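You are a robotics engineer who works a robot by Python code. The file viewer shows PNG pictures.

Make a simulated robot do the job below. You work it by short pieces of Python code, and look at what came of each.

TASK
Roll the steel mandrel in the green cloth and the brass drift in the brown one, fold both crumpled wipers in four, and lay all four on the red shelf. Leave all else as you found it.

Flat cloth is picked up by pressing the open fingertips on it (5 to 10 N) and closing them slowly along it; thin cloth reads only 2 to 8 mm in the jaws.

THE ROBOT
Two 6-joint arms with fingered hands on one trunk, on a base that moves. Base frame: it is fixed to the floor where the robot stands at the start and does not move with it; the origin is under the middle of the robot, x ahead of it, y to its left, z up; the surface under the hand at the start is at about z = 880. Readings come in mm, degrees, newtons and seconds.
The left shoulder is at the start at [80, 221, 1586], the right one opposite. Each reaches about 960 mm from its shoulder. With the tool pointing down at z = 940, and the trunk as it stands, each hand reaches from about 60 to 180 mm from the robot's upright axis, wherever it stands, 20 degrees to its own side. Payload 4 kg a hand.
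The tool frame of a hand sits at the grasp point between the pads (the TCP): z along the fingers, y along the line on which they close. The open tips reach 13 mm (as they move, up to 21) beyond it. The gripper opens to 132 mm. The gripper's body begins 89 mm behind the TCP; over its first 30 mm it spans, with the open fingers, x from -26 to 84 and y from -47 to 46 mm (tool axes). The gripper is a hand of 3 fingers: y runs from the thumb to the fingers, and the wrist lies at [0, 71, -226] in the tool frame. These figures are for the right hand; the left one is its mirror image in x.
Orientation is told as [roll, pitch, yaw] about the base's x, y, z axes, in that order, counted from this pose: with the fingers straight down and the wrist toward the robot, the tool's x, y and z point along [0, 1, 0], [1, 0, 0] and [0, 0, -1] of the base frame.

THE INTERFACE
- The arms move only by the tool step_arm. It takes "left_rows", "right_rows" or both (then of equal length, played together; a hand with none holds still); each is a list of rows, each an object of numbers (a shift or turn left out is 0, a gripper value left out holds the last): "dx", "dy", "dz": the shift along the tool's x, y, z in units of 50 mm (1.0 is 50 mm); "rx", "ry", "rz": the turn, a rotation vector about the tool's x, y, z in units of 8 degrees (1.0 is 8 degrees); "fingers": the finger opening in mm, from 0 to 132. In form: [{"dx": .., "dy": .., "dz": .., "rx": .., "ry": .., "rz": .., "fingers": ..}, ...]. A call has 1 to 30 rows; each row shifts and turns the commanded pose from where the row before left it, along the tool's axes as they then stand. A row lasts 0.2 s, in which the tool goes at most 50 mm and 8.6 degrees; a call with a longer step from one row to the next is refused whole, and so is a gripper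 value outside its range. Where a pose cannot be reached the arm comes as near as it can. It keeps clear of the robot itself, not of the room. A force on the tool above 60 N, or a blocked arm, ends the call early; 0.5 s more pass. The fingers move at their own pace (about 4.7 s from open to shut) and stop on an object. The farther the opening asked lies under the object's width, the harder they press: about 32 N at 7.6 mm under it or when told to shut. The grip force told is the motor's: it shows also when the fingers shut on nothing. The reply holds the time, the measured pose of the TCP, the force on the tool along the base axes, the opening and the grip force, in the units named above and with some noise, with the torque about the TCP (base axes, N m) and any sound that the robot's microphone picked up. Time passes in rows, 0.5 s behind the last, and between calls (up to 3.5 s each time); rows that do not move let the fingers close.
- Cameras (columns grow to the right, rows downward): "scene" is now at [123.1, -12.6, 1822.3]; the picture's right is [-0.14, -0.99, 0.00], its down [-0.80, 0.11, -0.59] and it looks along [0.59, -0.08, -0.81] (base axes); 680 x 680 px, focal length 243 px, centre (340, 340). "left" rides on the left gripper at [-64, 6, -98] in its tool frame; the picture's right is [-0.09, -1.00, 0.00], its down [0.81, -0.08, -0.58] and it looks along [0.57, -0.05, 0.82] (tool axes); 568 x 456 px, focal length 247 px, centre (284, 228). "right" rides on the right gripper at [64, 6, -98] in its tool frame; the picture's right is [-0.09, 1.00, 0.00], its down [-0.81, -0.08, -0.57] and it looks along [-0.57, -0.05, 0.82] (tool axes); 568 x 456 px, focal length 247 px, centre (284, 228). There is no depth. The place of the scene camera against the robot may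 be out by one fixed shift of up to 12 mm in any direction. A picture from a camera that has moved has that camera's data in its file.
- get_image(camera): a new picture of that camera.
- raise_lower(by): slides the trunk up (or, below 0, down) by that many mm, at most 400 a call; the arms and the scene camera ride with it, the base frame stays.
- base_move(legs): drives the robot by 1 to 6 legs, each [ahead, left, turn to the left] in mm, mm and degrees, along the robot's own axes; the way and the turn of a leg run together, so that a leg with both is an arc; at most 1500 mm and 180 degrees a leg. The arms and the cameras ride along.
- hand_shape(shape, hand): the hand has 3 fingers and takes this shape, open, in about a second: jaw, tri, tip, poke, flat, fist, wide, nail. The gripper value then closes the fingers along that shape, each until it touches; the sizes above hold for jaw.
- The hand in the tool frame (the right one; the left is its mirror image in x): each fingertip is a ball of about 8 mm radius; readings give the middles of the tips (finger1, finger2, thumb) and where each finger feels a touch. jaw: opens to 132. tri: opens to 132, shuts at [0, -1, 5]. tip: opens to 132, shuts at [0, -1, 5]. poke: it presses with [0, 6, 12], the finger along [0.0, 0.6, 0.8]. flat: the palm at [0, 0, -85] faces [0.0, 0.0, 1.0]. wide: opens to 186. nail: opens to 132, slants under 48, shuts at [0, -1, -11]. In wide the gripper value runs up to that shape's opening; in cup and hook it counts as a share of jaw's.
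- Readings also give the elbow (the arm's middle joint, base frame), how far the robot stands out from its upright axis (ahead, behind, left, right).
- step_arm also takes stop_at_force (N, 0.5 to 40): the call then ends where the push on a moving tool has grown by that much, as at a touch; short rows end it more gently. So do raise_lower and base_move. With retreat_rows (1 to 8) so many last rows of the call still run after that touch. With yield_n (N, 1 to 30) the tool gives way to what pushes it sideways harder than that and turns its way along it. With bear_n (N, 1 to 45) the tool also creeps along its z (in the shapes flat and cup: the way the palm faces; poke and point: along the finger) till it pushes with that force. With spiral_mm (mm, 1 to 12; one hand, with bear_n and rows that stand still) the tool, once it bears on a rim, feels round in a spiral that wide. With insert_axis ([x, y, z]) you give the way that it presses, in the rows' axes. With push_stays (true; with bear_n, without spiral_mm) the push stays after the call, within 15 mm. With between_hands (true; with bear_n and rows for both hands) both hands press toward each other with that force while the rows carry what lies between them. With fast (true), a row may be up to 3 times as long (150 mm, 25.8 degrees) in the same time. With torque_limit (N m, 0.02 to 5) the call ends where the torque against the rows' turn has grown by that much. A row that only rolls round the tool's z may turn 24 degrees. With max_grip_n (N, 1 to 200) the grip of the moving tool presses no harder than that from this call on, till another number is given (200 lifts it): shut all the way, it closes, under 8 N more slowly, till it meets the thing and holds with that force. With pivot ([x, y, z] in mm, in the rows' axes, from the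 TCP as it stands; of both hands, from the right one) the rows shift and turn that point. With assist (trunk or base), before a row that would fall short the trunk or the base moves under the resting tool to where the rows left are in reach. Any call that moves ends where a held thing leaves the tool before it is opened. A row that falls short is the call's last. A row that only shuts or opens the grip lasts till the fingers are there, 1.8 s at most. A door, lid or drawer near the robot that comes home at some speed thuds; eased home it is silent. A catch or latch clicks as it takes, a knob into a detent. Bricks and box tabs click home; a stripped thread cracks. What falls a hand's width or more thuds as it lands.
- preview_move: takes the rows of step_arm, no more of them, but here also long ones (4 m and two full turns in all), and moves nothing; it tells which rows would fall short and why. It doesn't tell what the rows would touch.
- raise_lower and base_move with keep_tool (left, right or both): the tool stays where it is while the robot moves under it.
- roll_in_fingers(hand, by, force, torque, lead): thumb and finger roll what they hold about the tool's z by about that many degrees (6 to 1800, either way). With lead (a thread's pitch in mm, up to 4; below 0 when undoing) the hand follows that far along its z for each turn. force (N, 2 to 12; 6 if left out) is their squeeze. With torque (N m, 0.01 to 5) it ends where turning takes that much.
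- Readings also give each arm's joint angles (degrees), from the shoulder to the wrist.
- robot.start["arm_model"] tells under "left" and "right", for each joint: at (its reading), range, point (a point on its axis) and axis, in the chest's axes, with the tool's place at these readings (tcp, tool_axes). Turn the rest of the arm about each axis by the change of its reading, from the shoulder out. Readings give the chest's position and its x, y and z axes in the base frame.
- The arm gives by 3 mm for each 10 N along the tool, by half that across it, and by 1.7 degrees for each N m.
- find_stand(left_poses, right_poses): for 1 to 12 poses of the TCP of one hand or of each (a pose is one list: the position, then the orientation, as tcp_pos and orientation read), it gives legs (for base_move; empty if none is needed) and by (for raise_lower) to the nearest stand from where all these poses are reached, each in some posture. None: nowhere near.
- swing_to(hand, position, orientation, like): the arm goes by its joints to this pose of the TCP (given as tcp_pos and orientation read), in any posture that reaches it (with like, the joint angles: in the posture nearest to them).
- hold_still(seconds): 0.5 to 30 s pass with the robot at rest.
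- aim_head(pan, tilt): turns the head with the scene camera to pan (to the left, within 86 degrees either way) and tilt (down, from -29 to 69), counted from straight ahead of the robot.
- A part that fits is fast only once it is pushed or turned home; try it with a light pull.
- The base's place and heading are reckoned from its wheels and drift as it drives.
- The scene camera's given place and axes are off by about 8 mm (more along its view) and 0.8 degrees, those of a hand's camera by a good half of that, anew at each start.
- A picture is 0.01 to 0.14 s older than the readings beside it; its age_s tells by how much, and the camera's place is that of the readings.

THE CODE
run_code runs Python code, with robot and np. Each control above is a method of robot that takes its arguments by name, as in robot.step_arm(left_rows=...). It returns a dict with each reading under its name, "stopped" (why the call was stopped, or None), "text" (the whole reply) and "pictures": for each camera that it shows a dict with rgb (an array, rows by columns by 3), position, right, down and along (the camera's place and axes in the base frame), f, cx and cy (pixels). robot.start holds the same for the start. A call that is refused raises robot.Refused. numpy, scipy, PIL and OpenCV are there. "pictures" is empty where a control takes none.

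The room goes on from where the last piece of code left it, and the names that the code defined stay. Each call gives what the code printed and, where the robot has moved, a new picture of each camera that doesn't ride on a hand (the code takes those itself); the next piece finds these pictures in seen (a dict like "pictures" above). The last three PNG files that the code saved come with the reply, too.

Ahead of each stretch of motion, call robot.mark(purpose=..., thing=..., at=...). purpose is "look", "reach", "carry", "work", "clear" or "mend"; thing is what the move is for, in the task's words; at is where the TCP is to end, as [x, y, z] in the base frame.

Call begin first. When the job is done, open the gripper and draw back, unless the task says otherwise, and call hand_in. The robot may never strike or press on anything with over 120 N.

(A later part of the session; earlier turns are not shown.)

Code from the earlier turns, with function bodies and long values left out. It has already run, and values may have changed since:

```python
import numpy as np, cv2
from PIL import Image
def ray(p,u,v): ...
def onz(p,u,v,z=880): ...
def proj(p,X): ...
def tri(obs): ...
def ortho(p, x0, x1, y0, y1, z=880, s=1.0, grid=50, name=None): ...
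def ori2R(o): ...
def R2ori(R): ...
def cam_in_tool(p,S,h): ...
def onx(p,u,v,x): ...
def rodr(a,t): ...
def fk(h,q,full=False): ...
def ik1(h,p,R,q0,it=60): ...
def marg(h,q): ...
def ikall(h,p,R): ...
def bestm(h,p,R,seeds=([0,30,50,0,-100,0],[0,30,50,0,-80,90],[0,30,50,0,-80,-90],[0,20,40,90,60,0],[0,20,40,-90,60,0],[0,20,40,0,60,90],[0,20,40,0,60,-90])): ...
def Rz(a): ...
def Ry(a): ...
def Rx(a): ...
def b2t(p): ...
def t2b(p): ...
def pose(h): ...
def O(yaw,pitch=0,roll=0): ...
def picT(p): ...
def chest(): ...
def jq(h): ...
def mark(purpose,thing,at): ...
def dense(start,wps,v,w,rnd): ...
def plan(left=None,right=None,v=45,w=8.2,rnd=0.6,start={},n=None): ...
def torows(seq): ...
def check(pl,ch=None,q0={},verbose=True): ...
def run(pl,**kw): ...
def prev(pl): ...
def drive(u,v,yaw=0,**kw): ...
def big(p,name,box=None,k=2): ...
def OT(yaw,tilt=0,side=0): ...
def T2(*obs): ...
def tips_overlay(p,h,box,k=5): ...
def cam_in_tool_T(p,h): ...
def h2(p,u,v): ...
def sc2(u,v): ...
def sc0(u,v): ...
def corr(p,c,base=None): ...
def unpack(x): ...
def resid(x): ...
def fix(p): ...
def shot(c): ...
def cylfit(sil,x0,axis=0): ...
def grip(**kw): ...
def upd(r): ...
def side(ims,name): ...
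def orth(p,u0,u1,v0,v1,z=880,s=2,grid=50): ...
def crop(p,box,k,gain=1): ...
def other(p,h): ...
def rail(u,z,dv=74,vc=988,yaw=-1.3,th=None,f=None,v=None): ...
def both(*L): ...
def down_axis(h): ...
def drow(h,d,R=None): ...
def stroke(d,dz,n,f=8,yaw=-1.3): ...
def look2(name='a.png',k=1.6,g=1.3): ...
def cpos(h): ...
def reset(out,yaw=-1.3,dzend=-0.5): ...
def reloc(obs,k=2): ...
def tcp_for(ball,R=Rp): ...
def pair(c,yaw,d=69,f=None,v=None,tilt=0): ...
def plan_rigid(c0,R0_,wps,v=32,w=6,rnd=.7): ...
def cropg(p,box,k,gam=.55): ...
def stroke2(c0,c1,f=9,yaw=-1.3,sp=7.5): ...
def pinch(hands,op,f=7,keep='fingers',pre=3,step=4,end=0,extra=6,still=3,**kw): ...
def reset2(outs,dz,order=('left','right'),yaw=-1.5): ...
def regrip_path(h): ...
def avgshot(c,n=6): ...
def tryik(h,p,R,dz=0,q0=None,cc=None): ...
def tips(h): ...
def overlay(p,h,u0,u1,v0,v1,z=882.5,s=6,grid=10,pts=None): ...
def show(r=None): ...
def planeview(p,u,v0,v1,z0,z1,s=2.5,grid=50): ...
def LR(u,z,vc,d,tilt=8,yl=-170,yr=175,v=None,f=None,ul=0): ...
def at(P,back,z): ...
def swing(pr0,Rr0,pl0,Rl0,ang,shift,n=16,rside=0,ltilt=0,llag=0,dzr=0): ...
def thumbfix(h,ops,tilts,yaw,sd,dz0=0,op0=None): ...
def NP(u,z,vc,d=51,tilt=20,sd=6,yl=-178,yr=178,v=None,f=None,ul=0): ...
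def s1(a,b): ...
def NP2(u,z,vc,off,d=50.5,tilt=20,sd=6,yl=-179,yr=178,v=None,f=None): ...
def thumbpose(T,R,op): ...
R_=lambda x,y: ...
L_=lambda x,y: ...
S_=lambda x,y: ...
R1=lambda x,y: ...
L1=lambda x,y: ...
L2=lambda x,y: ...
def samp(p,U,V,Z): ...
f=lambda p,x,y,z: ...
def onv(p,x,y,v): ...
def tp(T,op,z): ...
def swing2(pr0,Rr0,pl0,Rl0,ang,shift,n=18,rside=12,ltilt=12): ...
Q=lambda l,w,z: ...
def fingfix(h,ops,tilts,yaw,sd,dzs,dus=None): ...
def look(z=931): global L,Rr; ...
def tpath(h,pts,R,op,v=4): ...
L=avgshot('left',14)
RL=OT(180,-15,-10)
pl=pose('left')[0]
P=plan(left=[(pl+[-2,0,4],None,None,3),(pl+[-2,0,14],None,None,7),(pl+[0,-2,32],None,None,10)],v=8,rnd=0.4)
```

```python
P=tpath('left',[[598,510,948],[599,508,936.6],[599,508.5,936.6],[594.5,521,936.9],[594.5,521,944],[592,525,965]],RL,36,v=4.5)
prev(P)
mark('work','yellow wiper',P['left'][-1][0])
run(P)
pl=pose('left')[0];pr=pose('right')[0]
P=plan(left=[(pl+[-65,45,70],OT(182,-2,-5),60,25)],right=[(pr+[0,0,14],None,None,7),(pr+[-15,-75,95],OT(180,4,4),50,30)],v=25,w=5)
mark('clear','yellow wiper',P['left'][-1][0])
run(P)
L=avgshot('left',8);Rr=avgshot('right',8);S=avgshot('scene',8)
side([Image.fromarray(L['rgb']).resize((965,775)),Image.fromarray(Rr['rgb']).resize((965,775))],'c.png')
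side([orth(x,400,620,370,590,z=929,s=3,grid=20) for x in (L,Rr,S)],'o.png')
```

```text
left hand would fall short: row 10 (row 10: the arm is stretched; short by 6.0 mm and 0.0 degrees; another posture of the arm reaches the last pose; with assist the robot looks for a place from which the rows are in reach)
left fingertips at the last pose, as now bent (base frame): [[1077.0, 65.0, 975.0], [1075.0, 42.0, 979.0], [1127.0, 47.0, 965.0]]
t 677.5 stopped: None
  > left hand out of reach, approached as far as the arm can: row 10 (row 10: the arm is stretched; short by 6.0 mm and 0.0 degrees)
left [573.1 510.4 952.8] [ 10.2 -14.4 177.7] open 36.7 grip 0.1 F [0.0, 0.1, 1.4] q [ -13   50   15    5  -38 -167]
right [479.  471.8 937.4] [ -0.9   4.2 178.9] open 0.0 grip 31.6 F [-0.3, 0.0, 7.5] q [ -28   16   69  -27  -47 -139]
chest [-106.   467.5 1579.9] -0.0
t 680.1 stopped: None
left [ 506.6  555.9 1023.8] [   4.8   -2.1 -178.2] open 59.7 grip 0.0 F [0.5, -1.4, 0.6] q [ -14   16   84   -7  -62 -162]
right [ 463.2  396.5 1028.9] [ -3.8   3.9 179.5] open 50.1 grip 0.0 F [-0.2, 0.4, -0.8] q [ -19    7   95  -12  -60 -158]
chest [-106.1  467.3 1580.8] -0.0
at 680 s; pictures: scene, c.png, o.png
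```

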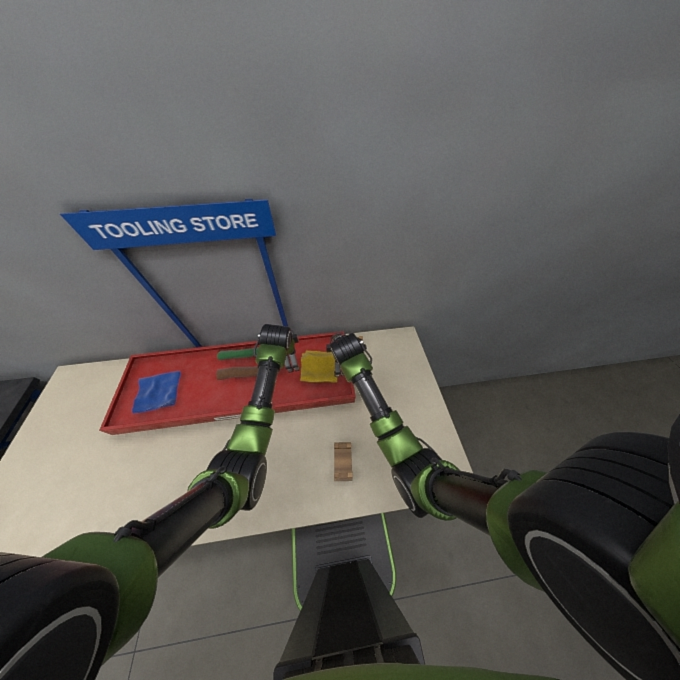

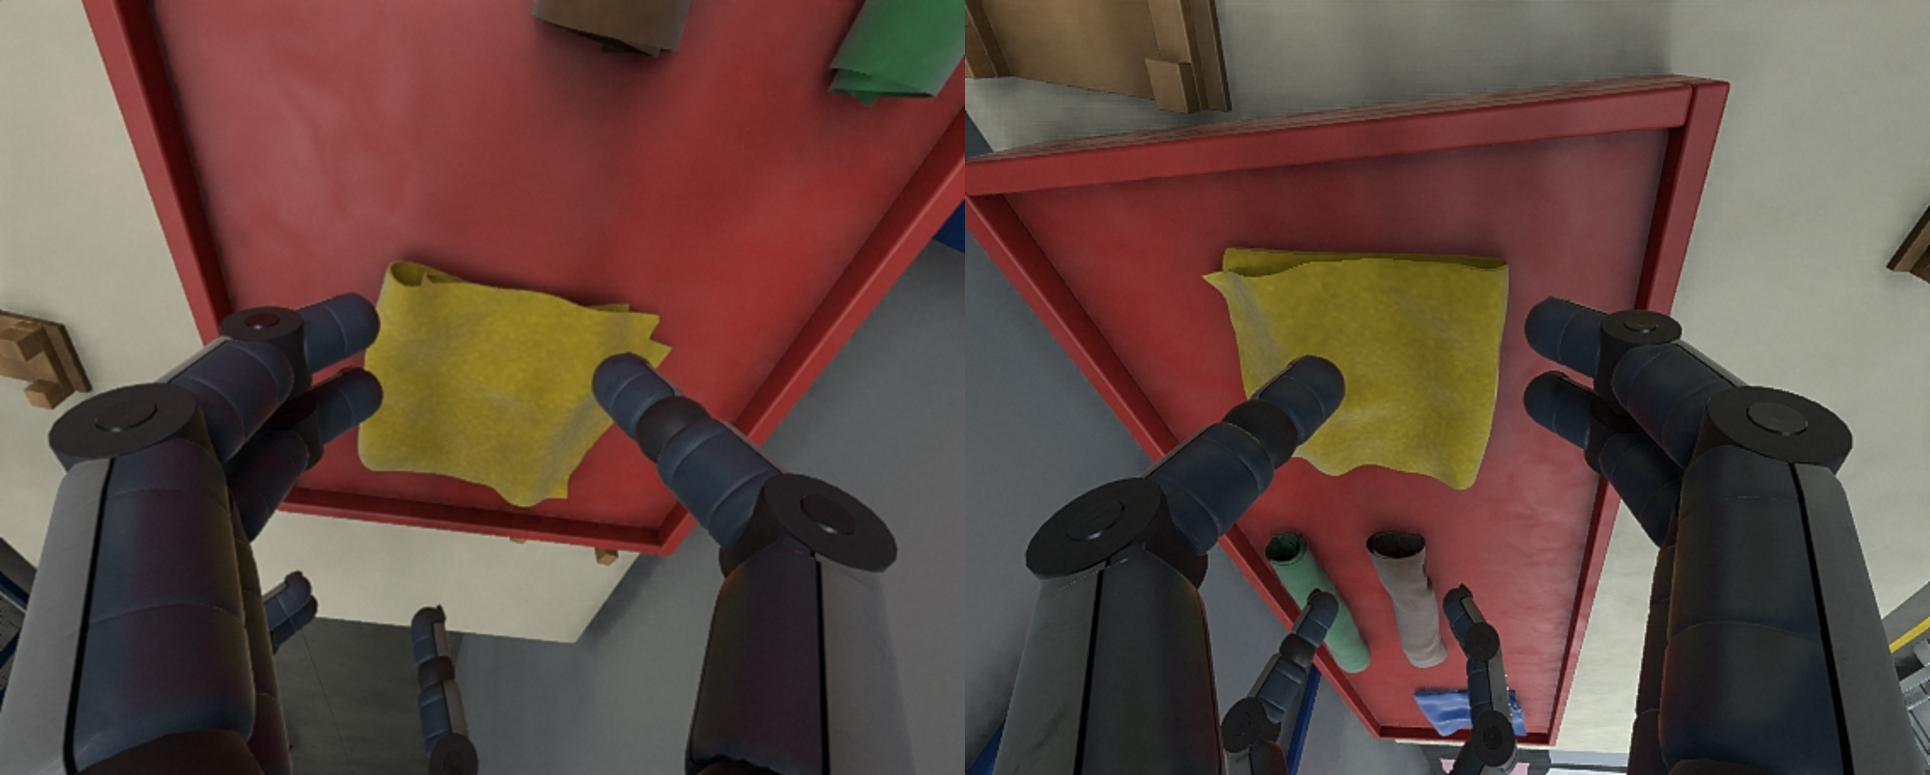

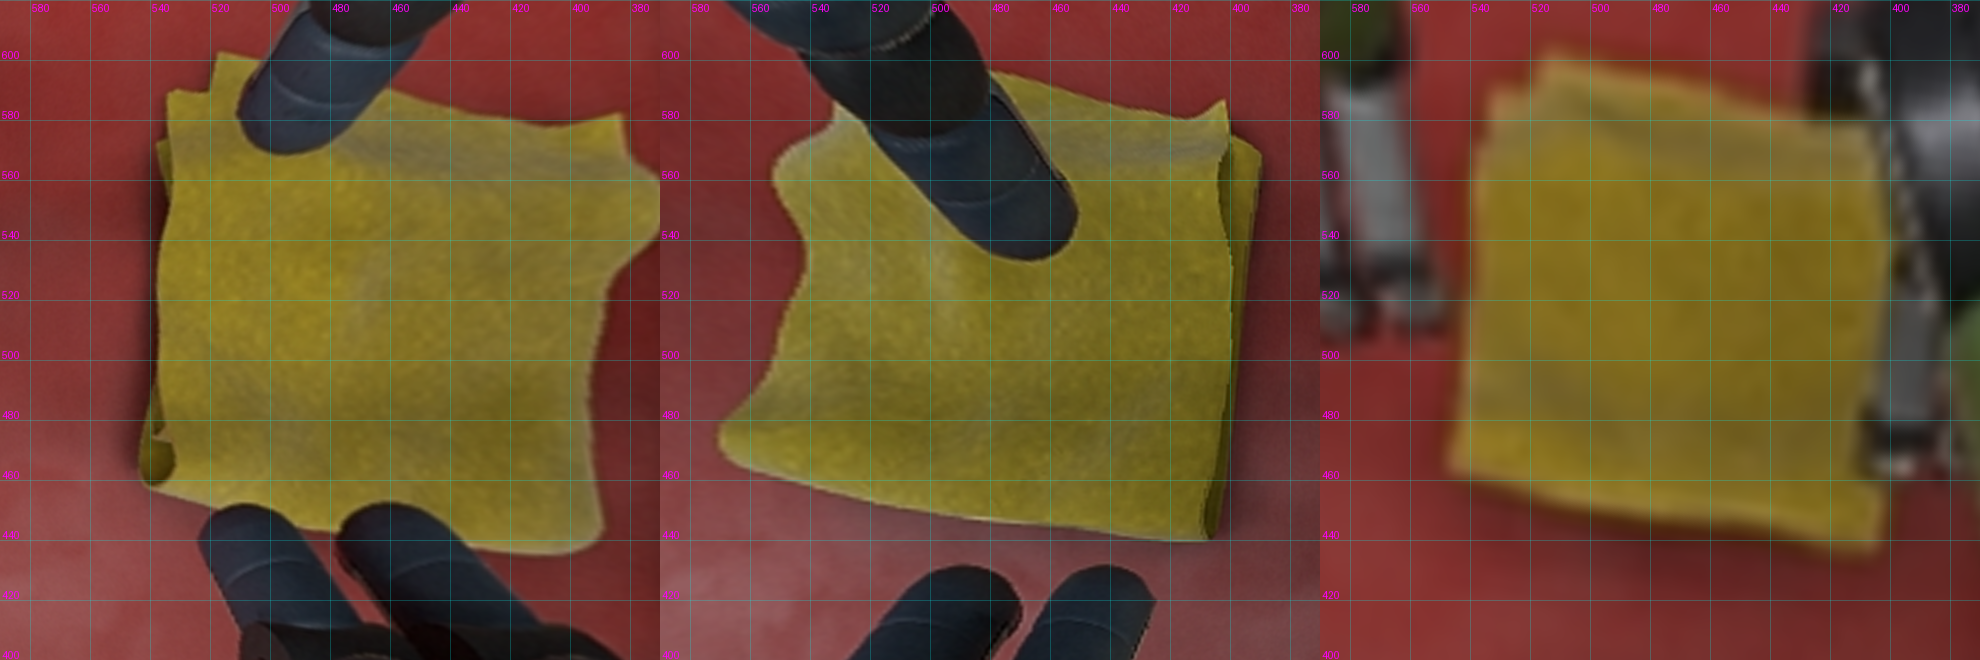

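```python
RL=OT(181,-10,-8);RR=OT(179,4,3)
PL=[(thumbpose([590,515,975],RL,60),RL,60,22),(thumbpose([597,509,950],RL,60),RL,60,10),(thumbpose([597,509,939],RL,60),RL,60,5)]
PR=[([472,440,985],RR,14,22),([476,452,956],RR,0,12),([476,453,939.5],RR,0,6)]
P=plan(left=PL,right=PR,v=18,w=6);print(len(P['left']));prev(P);print(check(P))
```

```text
13
every row is in reach
left fingertips at the last pose, as now bent (base frame): [[1058.0, 49.0, 950.0], [1055.0, 26.0, 953.0], [1132.0, 30.0, 939.0]]
right fingertips at the last pose, as now bent (base frame): [[971.0, -22.0, 932.0], [974.0, 2.0, 934.0], [1039.0, -17.0, 938.0]]
left rows 12 err 0.0 margin 10.1 jump 9 qend [ -15   39   35   -2  -42 -161] wrist [ 530.  541. 1177.]
right rows 12 err 0.0 margin 14.4 jump 4 qend [ -25   14   70  -22  -45 -142] wrist [ 390.  443. 1154.]
arm gap 135
{'left': array([ -14.7,   38.6,   34.6,   -1.8,  -42.5, -161.2]), 'right': array([ -25. ,   14.1,   70. ,  -22.5,  -44.7, -142.4])}
at 680 s; pictures: scene
```

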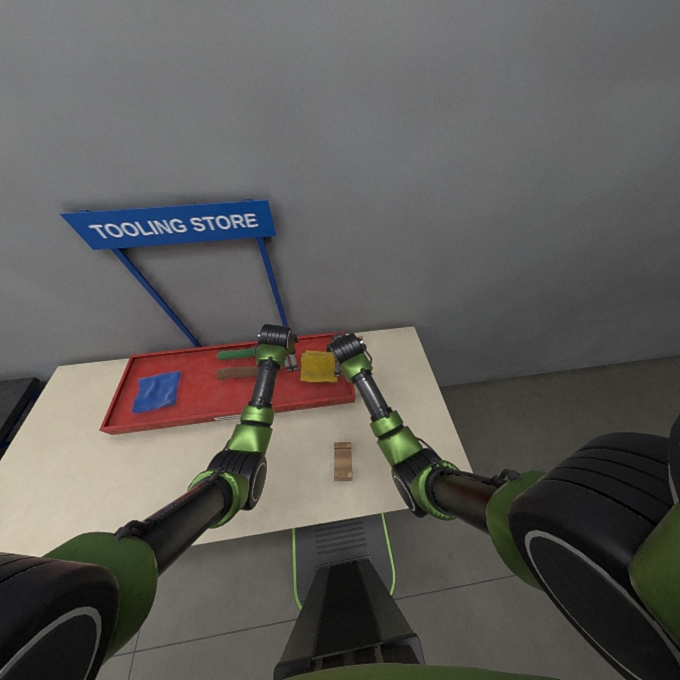

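```python
PR=[([472,440,990],RR,0,16),([476,452,958],RR,0,10),([476,453,939.5],RR,0,6)]
P=plan(left=PL,right=PR,v=18,w=6)
mark('work','yellow wiper',P['left'][-1][0])
run(P)
r=robot.step_arm(right_rows=[{'dz':0.02},{},{}],bear_n=6,push_stays=True);show(r)
print(np.round(tips('left'),1))
t0=tips('left')[2]
P=tpath('left',[[t0[0],t0[1],936.5],[t0[0],t0[1]+.5,936.5],[t0[0]-4,t0[1]+13,936.8]],RL,60,v=3);prev(P)
mark('work','yellow wiper',P['left'][-1][0])
run(P);look(929)
side([crop(L,(260,130,430,300),5.6,1.6),crop(L,(130,60,470,400),2.8,1.6)],'c.png')
```

```text
t 683.2 stopped: None
left [560.7 509.5 949.2] [  8.1 -10.1 179.6] open 59.7 grip 0.1 F [0.2, -0.5, 1.3] q [ -15   36   40   -2  -46 -161]
right [475.6 453.3 940.1] [ -3.2   3.7 179. ] open 0.0 grip 32.4 F [-0.4, -0.2, 1.3] q [ -25   13   73  -22  -46 -143]
chest [-105.5  467.4 1580.8] -0.0
t 684.0 stopped: None
left [560.4 509.5 949.4] [  8.1 -10.  179.6] open 59.7 grip 0.1 F [0.3, -0.5, 1.4] q [ -15   36   40   -2  -45 -161]
right [475.6 453.6 938.7] [ -3.2   3.7 179. ] open 0.0 grip 31.9 F [-1.1, -0.4, 4.0] q [ -25   13   72  -22  -46 -143]
chest [-106.1  467.4 1580.8] -0.0
[[523.  520.4 949.2]
 [522.5 497.3 951.7]
 [598.1 509.2 938.4]]
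every row is in reach
left fingertips at the last pose, as now bent (base frame): [[1055.0, 63.0, 948.0], [1052.0, 39.0, 951.0], [1129.0, 43.0, 937.0]]
t 686.1 stopped: None
left [556.3 522.4 948.2] [  8.1 -10.  179.6] open 59.7 grip 0.1 F [0.2, -1.1, 0.5] q [ -14   34   43   -1  -47 -163]
right [476.3 454.1 937.8] [ -3.2   3.8 179. ] open 0.0 grip 31.8 F [-1.6, -1.1, 5.8] q [ -25   14   72  -22  -46 -143]
chest [-106.3  467.3 1580.8] -0.0
left [[518.9, 533.4, 948.0], [518.4, 510.3, 950.5], [594.0, 522.2, 937.2]] None
right [[480.9, 442.1, 936.2], [478.3, 466.3, 936.7], [475.2, 453.7, 938.5]] None
at 686 s; pictures: scene, o.png, c.png
```

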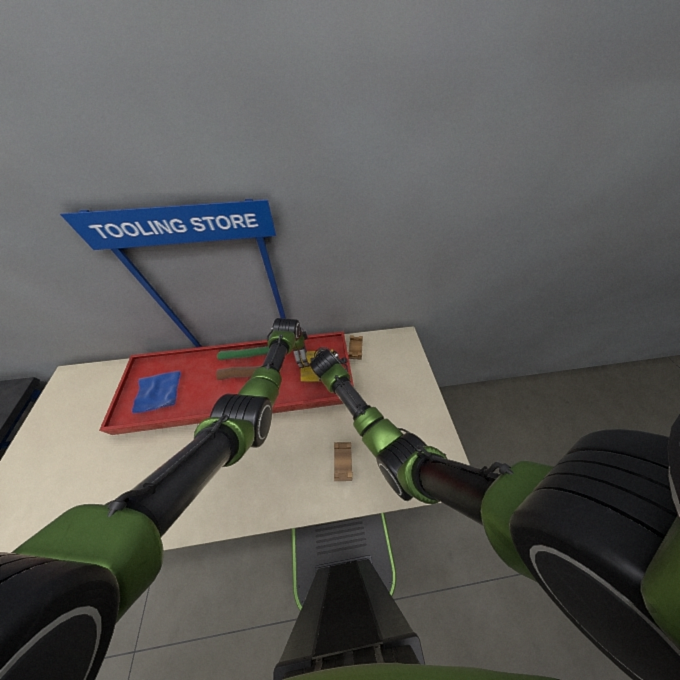

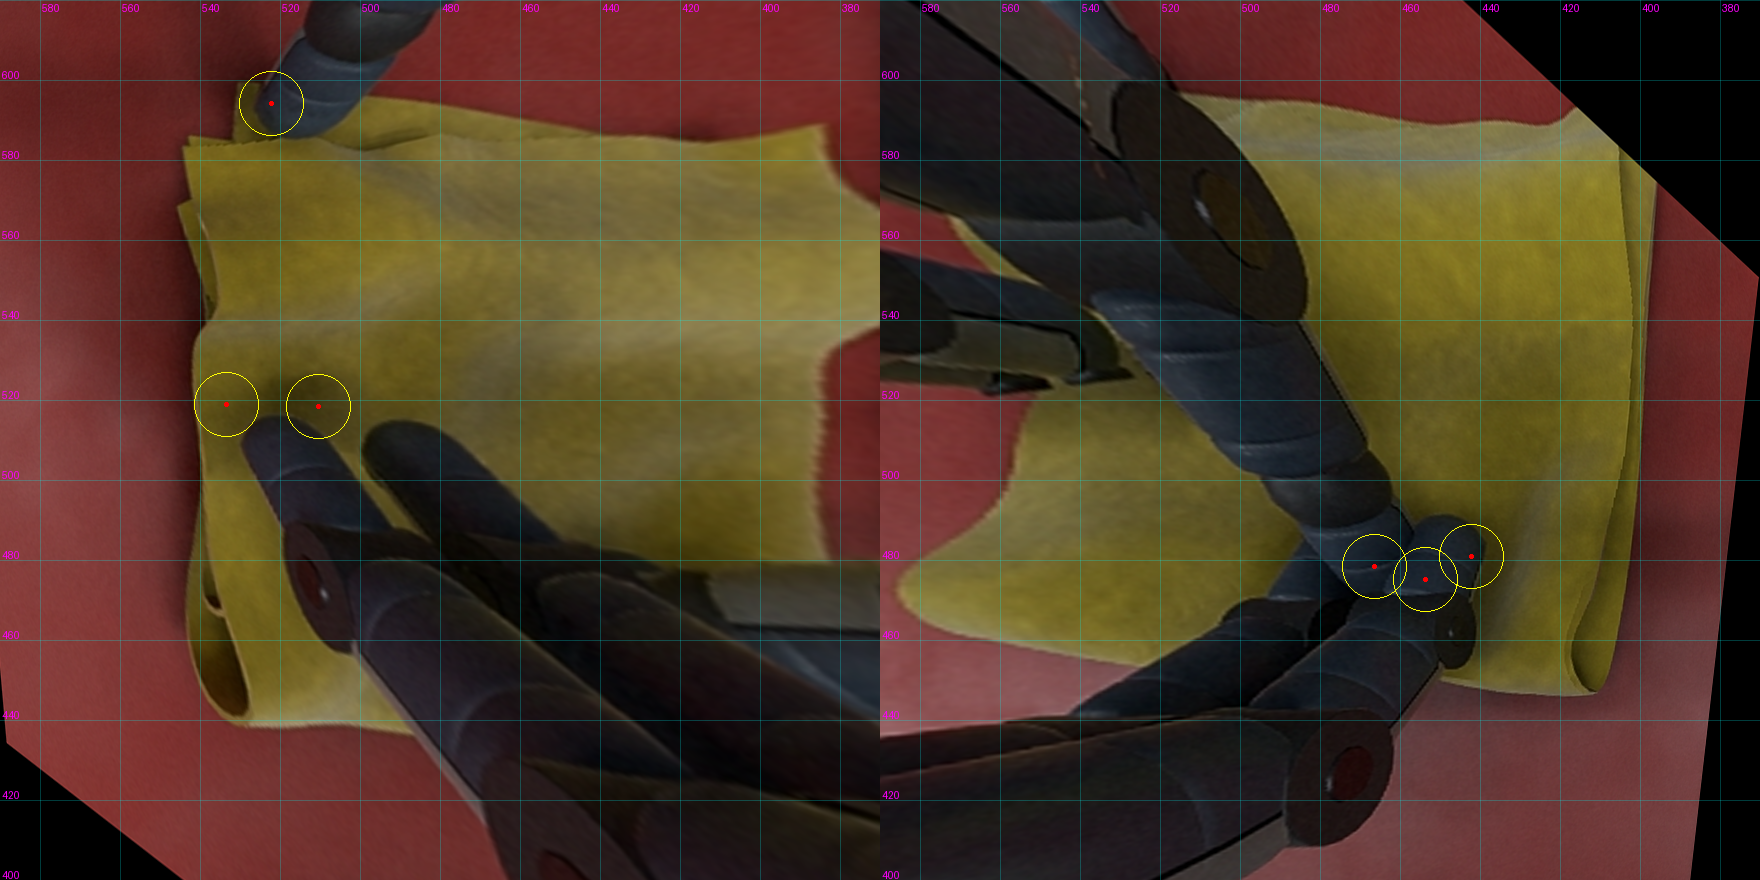

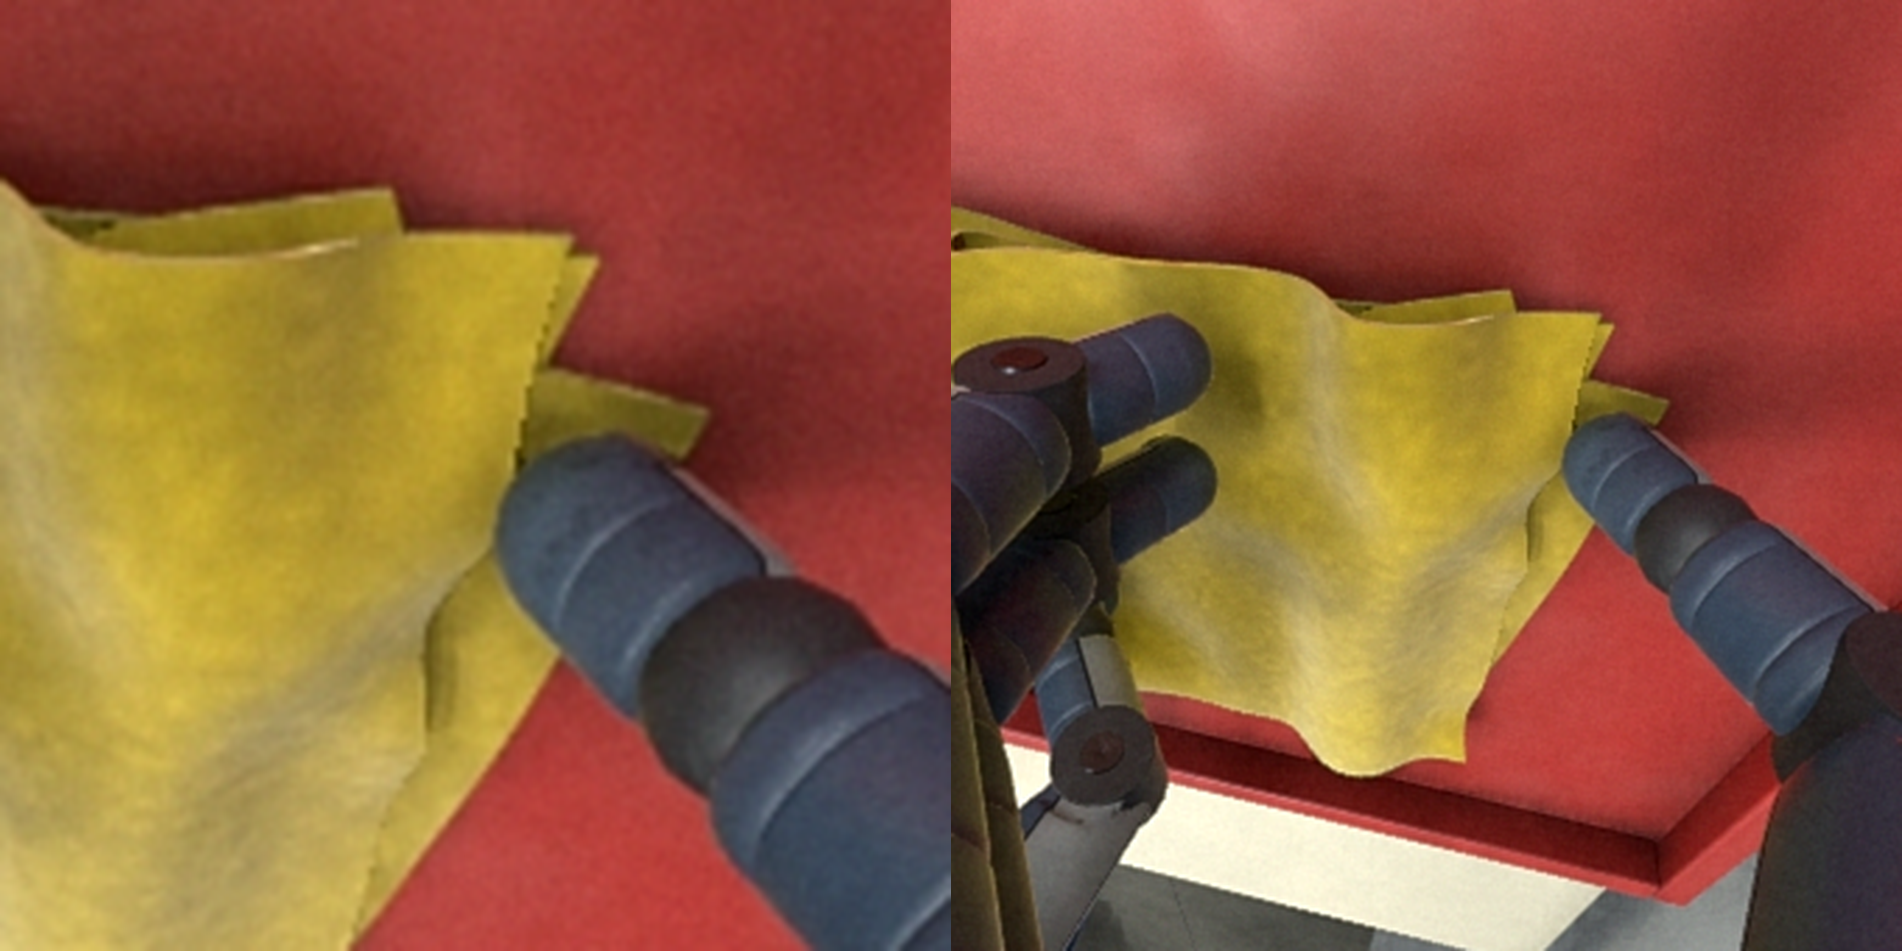

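```python
pl=pose('left')[0];pr=pose('right')[0]
P=plan(left=[(pl+[0,0,16],None,None,8),([480,570,1045],OT(182,2,-4),80,35)],right=[(pr+[0,0,18],None,None,9),([440,385,1045],OT(179,5,3),55,32)],v=30,w=5)
mark('clear','yellow wiper',P['left'][-1][0])
run(P)
L=avgshot('left',8);Rr=avgshot('right',8);S=avgshot('scene',8)
side([Image.fromarray(L['rgb']).resize((965,775)),Image.fromarray(Rr['rgb']).resize((965,775))],'c.png')
side([orth(x,400,620,370,590,z=929,s=3,grid=20) for x in (L,Rr,S)],'o.png')
```

```text
t 688.5 stopped: None
left [ 479.9  570.8 1044.7] [   4.2    1.6 -177.8] open 78.7 grip 0.0 F [-0.3, -1.2, 0.7] q [ -14   10   95   -8  -64 -162]
right [ 439.7  384.  1042.8] [ -3.2   4.9 178.7] open 54.3 grip 0.0 F [-0.2, -0.5, -0.8] q [ -19    3  102  -13  -62 -158]
chest [-106.1  467.4 1580.8] -0.0
at 688 s; pictures: scene, c.png, o.png
```

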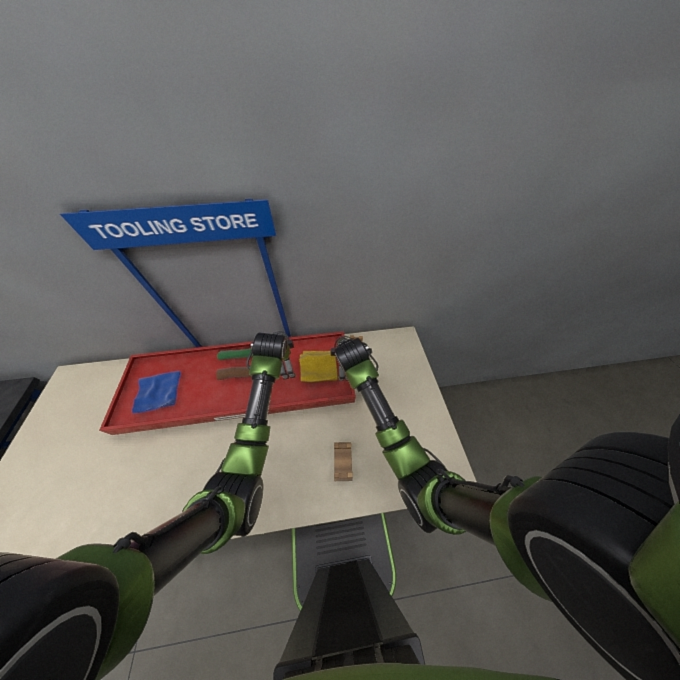

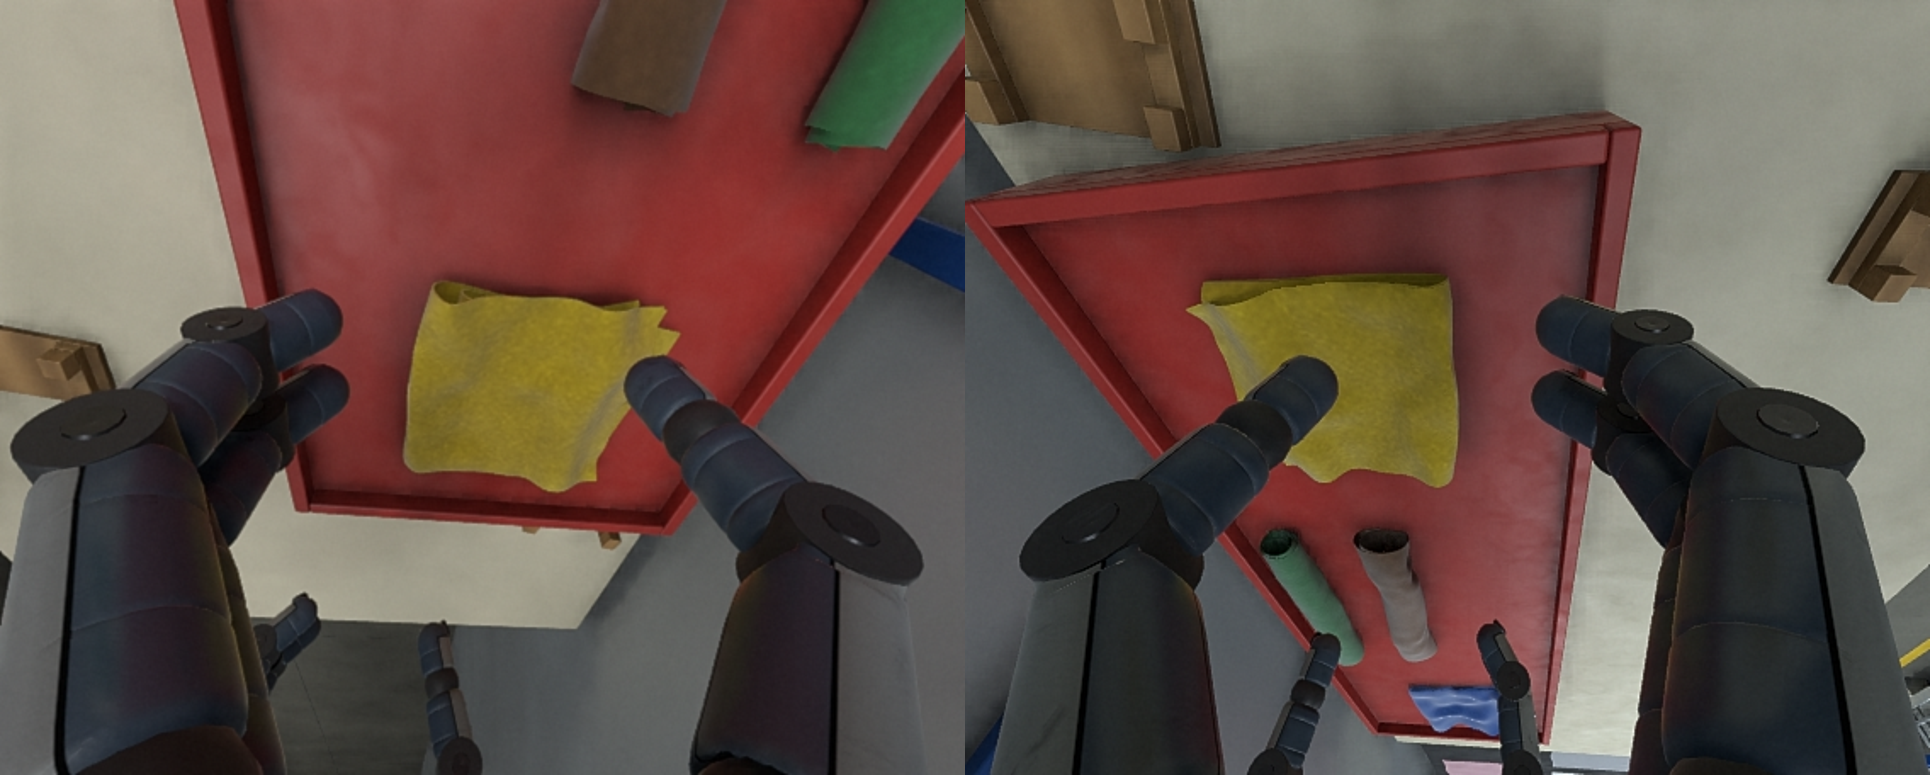

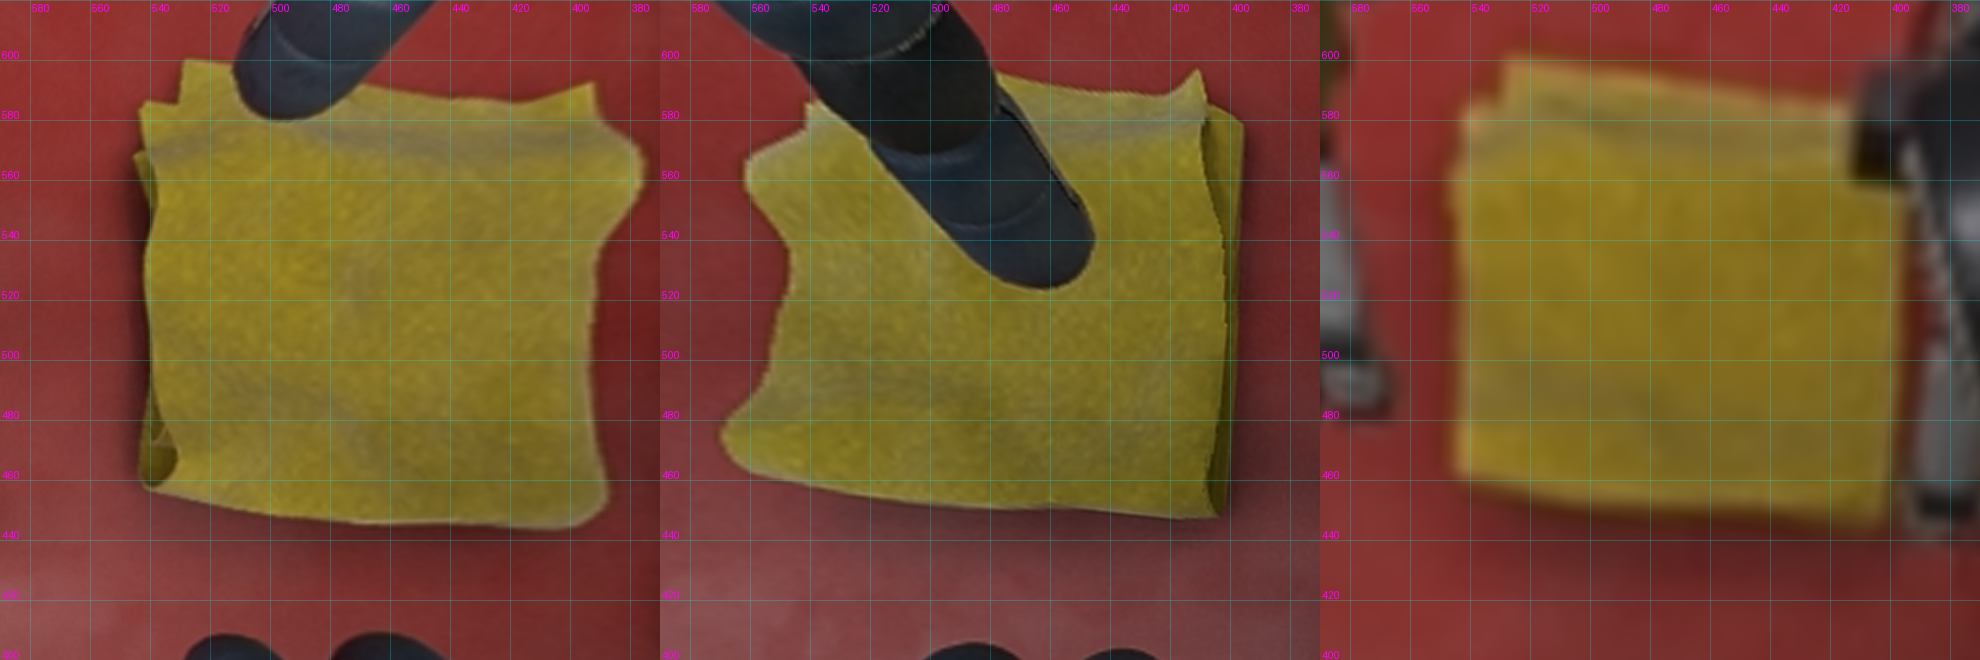

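```python
P=plan(left=[([360,600,1090],OT(183,6,-2),110),([190,680,1120],OT(186,10,0),132)],right=[([340,345,1090],OT(178,7,2),100),([190,255,1120],OT(174,10,0),132)],v=30,w=6)
prev(P);print(check(P))
```

```text
left hand would fall short: row 13 (row 13: joint 3 at its end (1 is at the shoulder); short by 6.0 mm and 0.0 degrees; no clear posture reaches the last pose from here; it does with the base 0.0 mm ahead and 100.0 to the left; it does with the tool turned by [0.0, -15.0, 0.0] degrees about the base axes; with assist the robot looks for a place from which the rows are in reach)
right hand would fall short: row 13 (row 13: joint 3 at its end (1 is at the shoulder); short by 9.0 mm and 0.0 degrees; no clear posture reaches the last pose from here; it does with the base -71.0 mm ahead and 71.0 to the left; it does with the tool turned by [-3.0, -15.0, 0.0] degrees about the base axes; with assist the robot looks for a place from which the rows are in reach)
left fingertips at the last pose, as now bent (base frame): [[696.0, 249.0, 1105.0], [696.0, 225.0, 1106.0], [790.0, 238.0, 1124.0]]
ri
left rows 14 err 0.0 margin 0.4 jump 7 qend [  -8  -43  147  -12  -55 -163] wrist [  82.  673. 1325.]
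right rows 14 err 0.0 margin 0.4 jump 6 qend [  -8  -43  147  -12  -55 -163] wrist [  82.  263. 1325.]
arm gap 206
{'left': array([  -8. ,  -42.8,  146.6,  -12.1,  -55.3, -163.2]), 'right': array([  -7.9,  -42.8,  146.6,  -12. ,  -55.3, -163.3])}
at 688 s; pictures: scene
```

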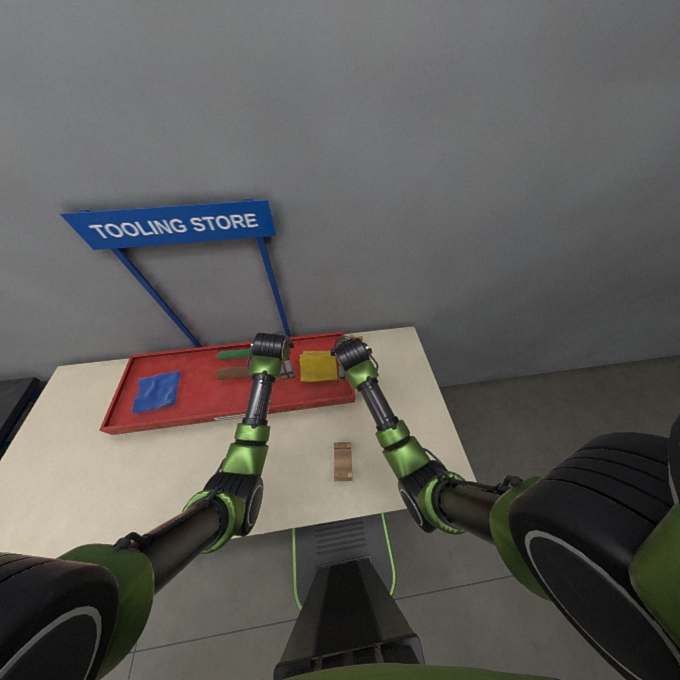

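```python
P=plan(left=[([370,605,1075],OT(183,5,-2),110),([235,670,1085],OT(186,8,0),132)],right=[([350,345,1075],OT(178,6,2),100),([235,265,1085],OT(174,8,0),132)],v=26,w=6)
prev(P);print(check(P))
mark('clear','yellow wiper',P['left'][-1][0])
run(P)
S=avgshot('scene',10)
crop(S,(60,290,480,540),4.6,1.15).save('s.png')
orth(S,0,720,200,1320,z=930,s=1.7,grid=100).save('o.png')
```

```text
every row is in reach
left fingertips at the last pose, as now bent (base frame): [[739.0, 235.0, 1072.0], [740.0, 211.0, 1072.0], [834.0, 224.0, 1087.0]]
right fingertips at the last pose, as now bent (base frame): [[711.0, -183.0, 1075.0], [717.0, -160.0, 1076.0], [783.0, -185.0, 1086.0]]
left rows 14 err 0.0 margin 9.3 jump 6 qend [  -9  -33  137  -12  -58 -163] wrist [ 134.  663. 1294.]
right rows 14 err 0.0 margin 9.3 jump 5 qend [  -9  -33  137  -12  -58 -163] wrist [ 134.  272. 1294.]
arm gap 206
{'left': array([  -8.8,  -33.2,  137.4,  -12.3,  -57.8, -162.7]), 'right': array([  -8.9,  -33.1,  137.3,  -12.3,  -57.8, -162.7])}
t 692.0 stopped: None
left [ 234.2  669.8 1084.7] [   0.9    8.3 -174.1] open 131.7 grip 0.1 F [0.7, -1.0, 1.1] q [  -9  -34  138  -12  -58 -163]
right [ 233.2  265.9 1085.5] [ -0.9   7.8 173.8] open 130.7 grip 0.0 F [0.0, -0.5, -0.4] q [ -10  -34  139  -13  -59 -162]
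chest [-109.8  467.2 1580.8] -0.0
at 692 s; pictures: scene, s.png, o.png
```

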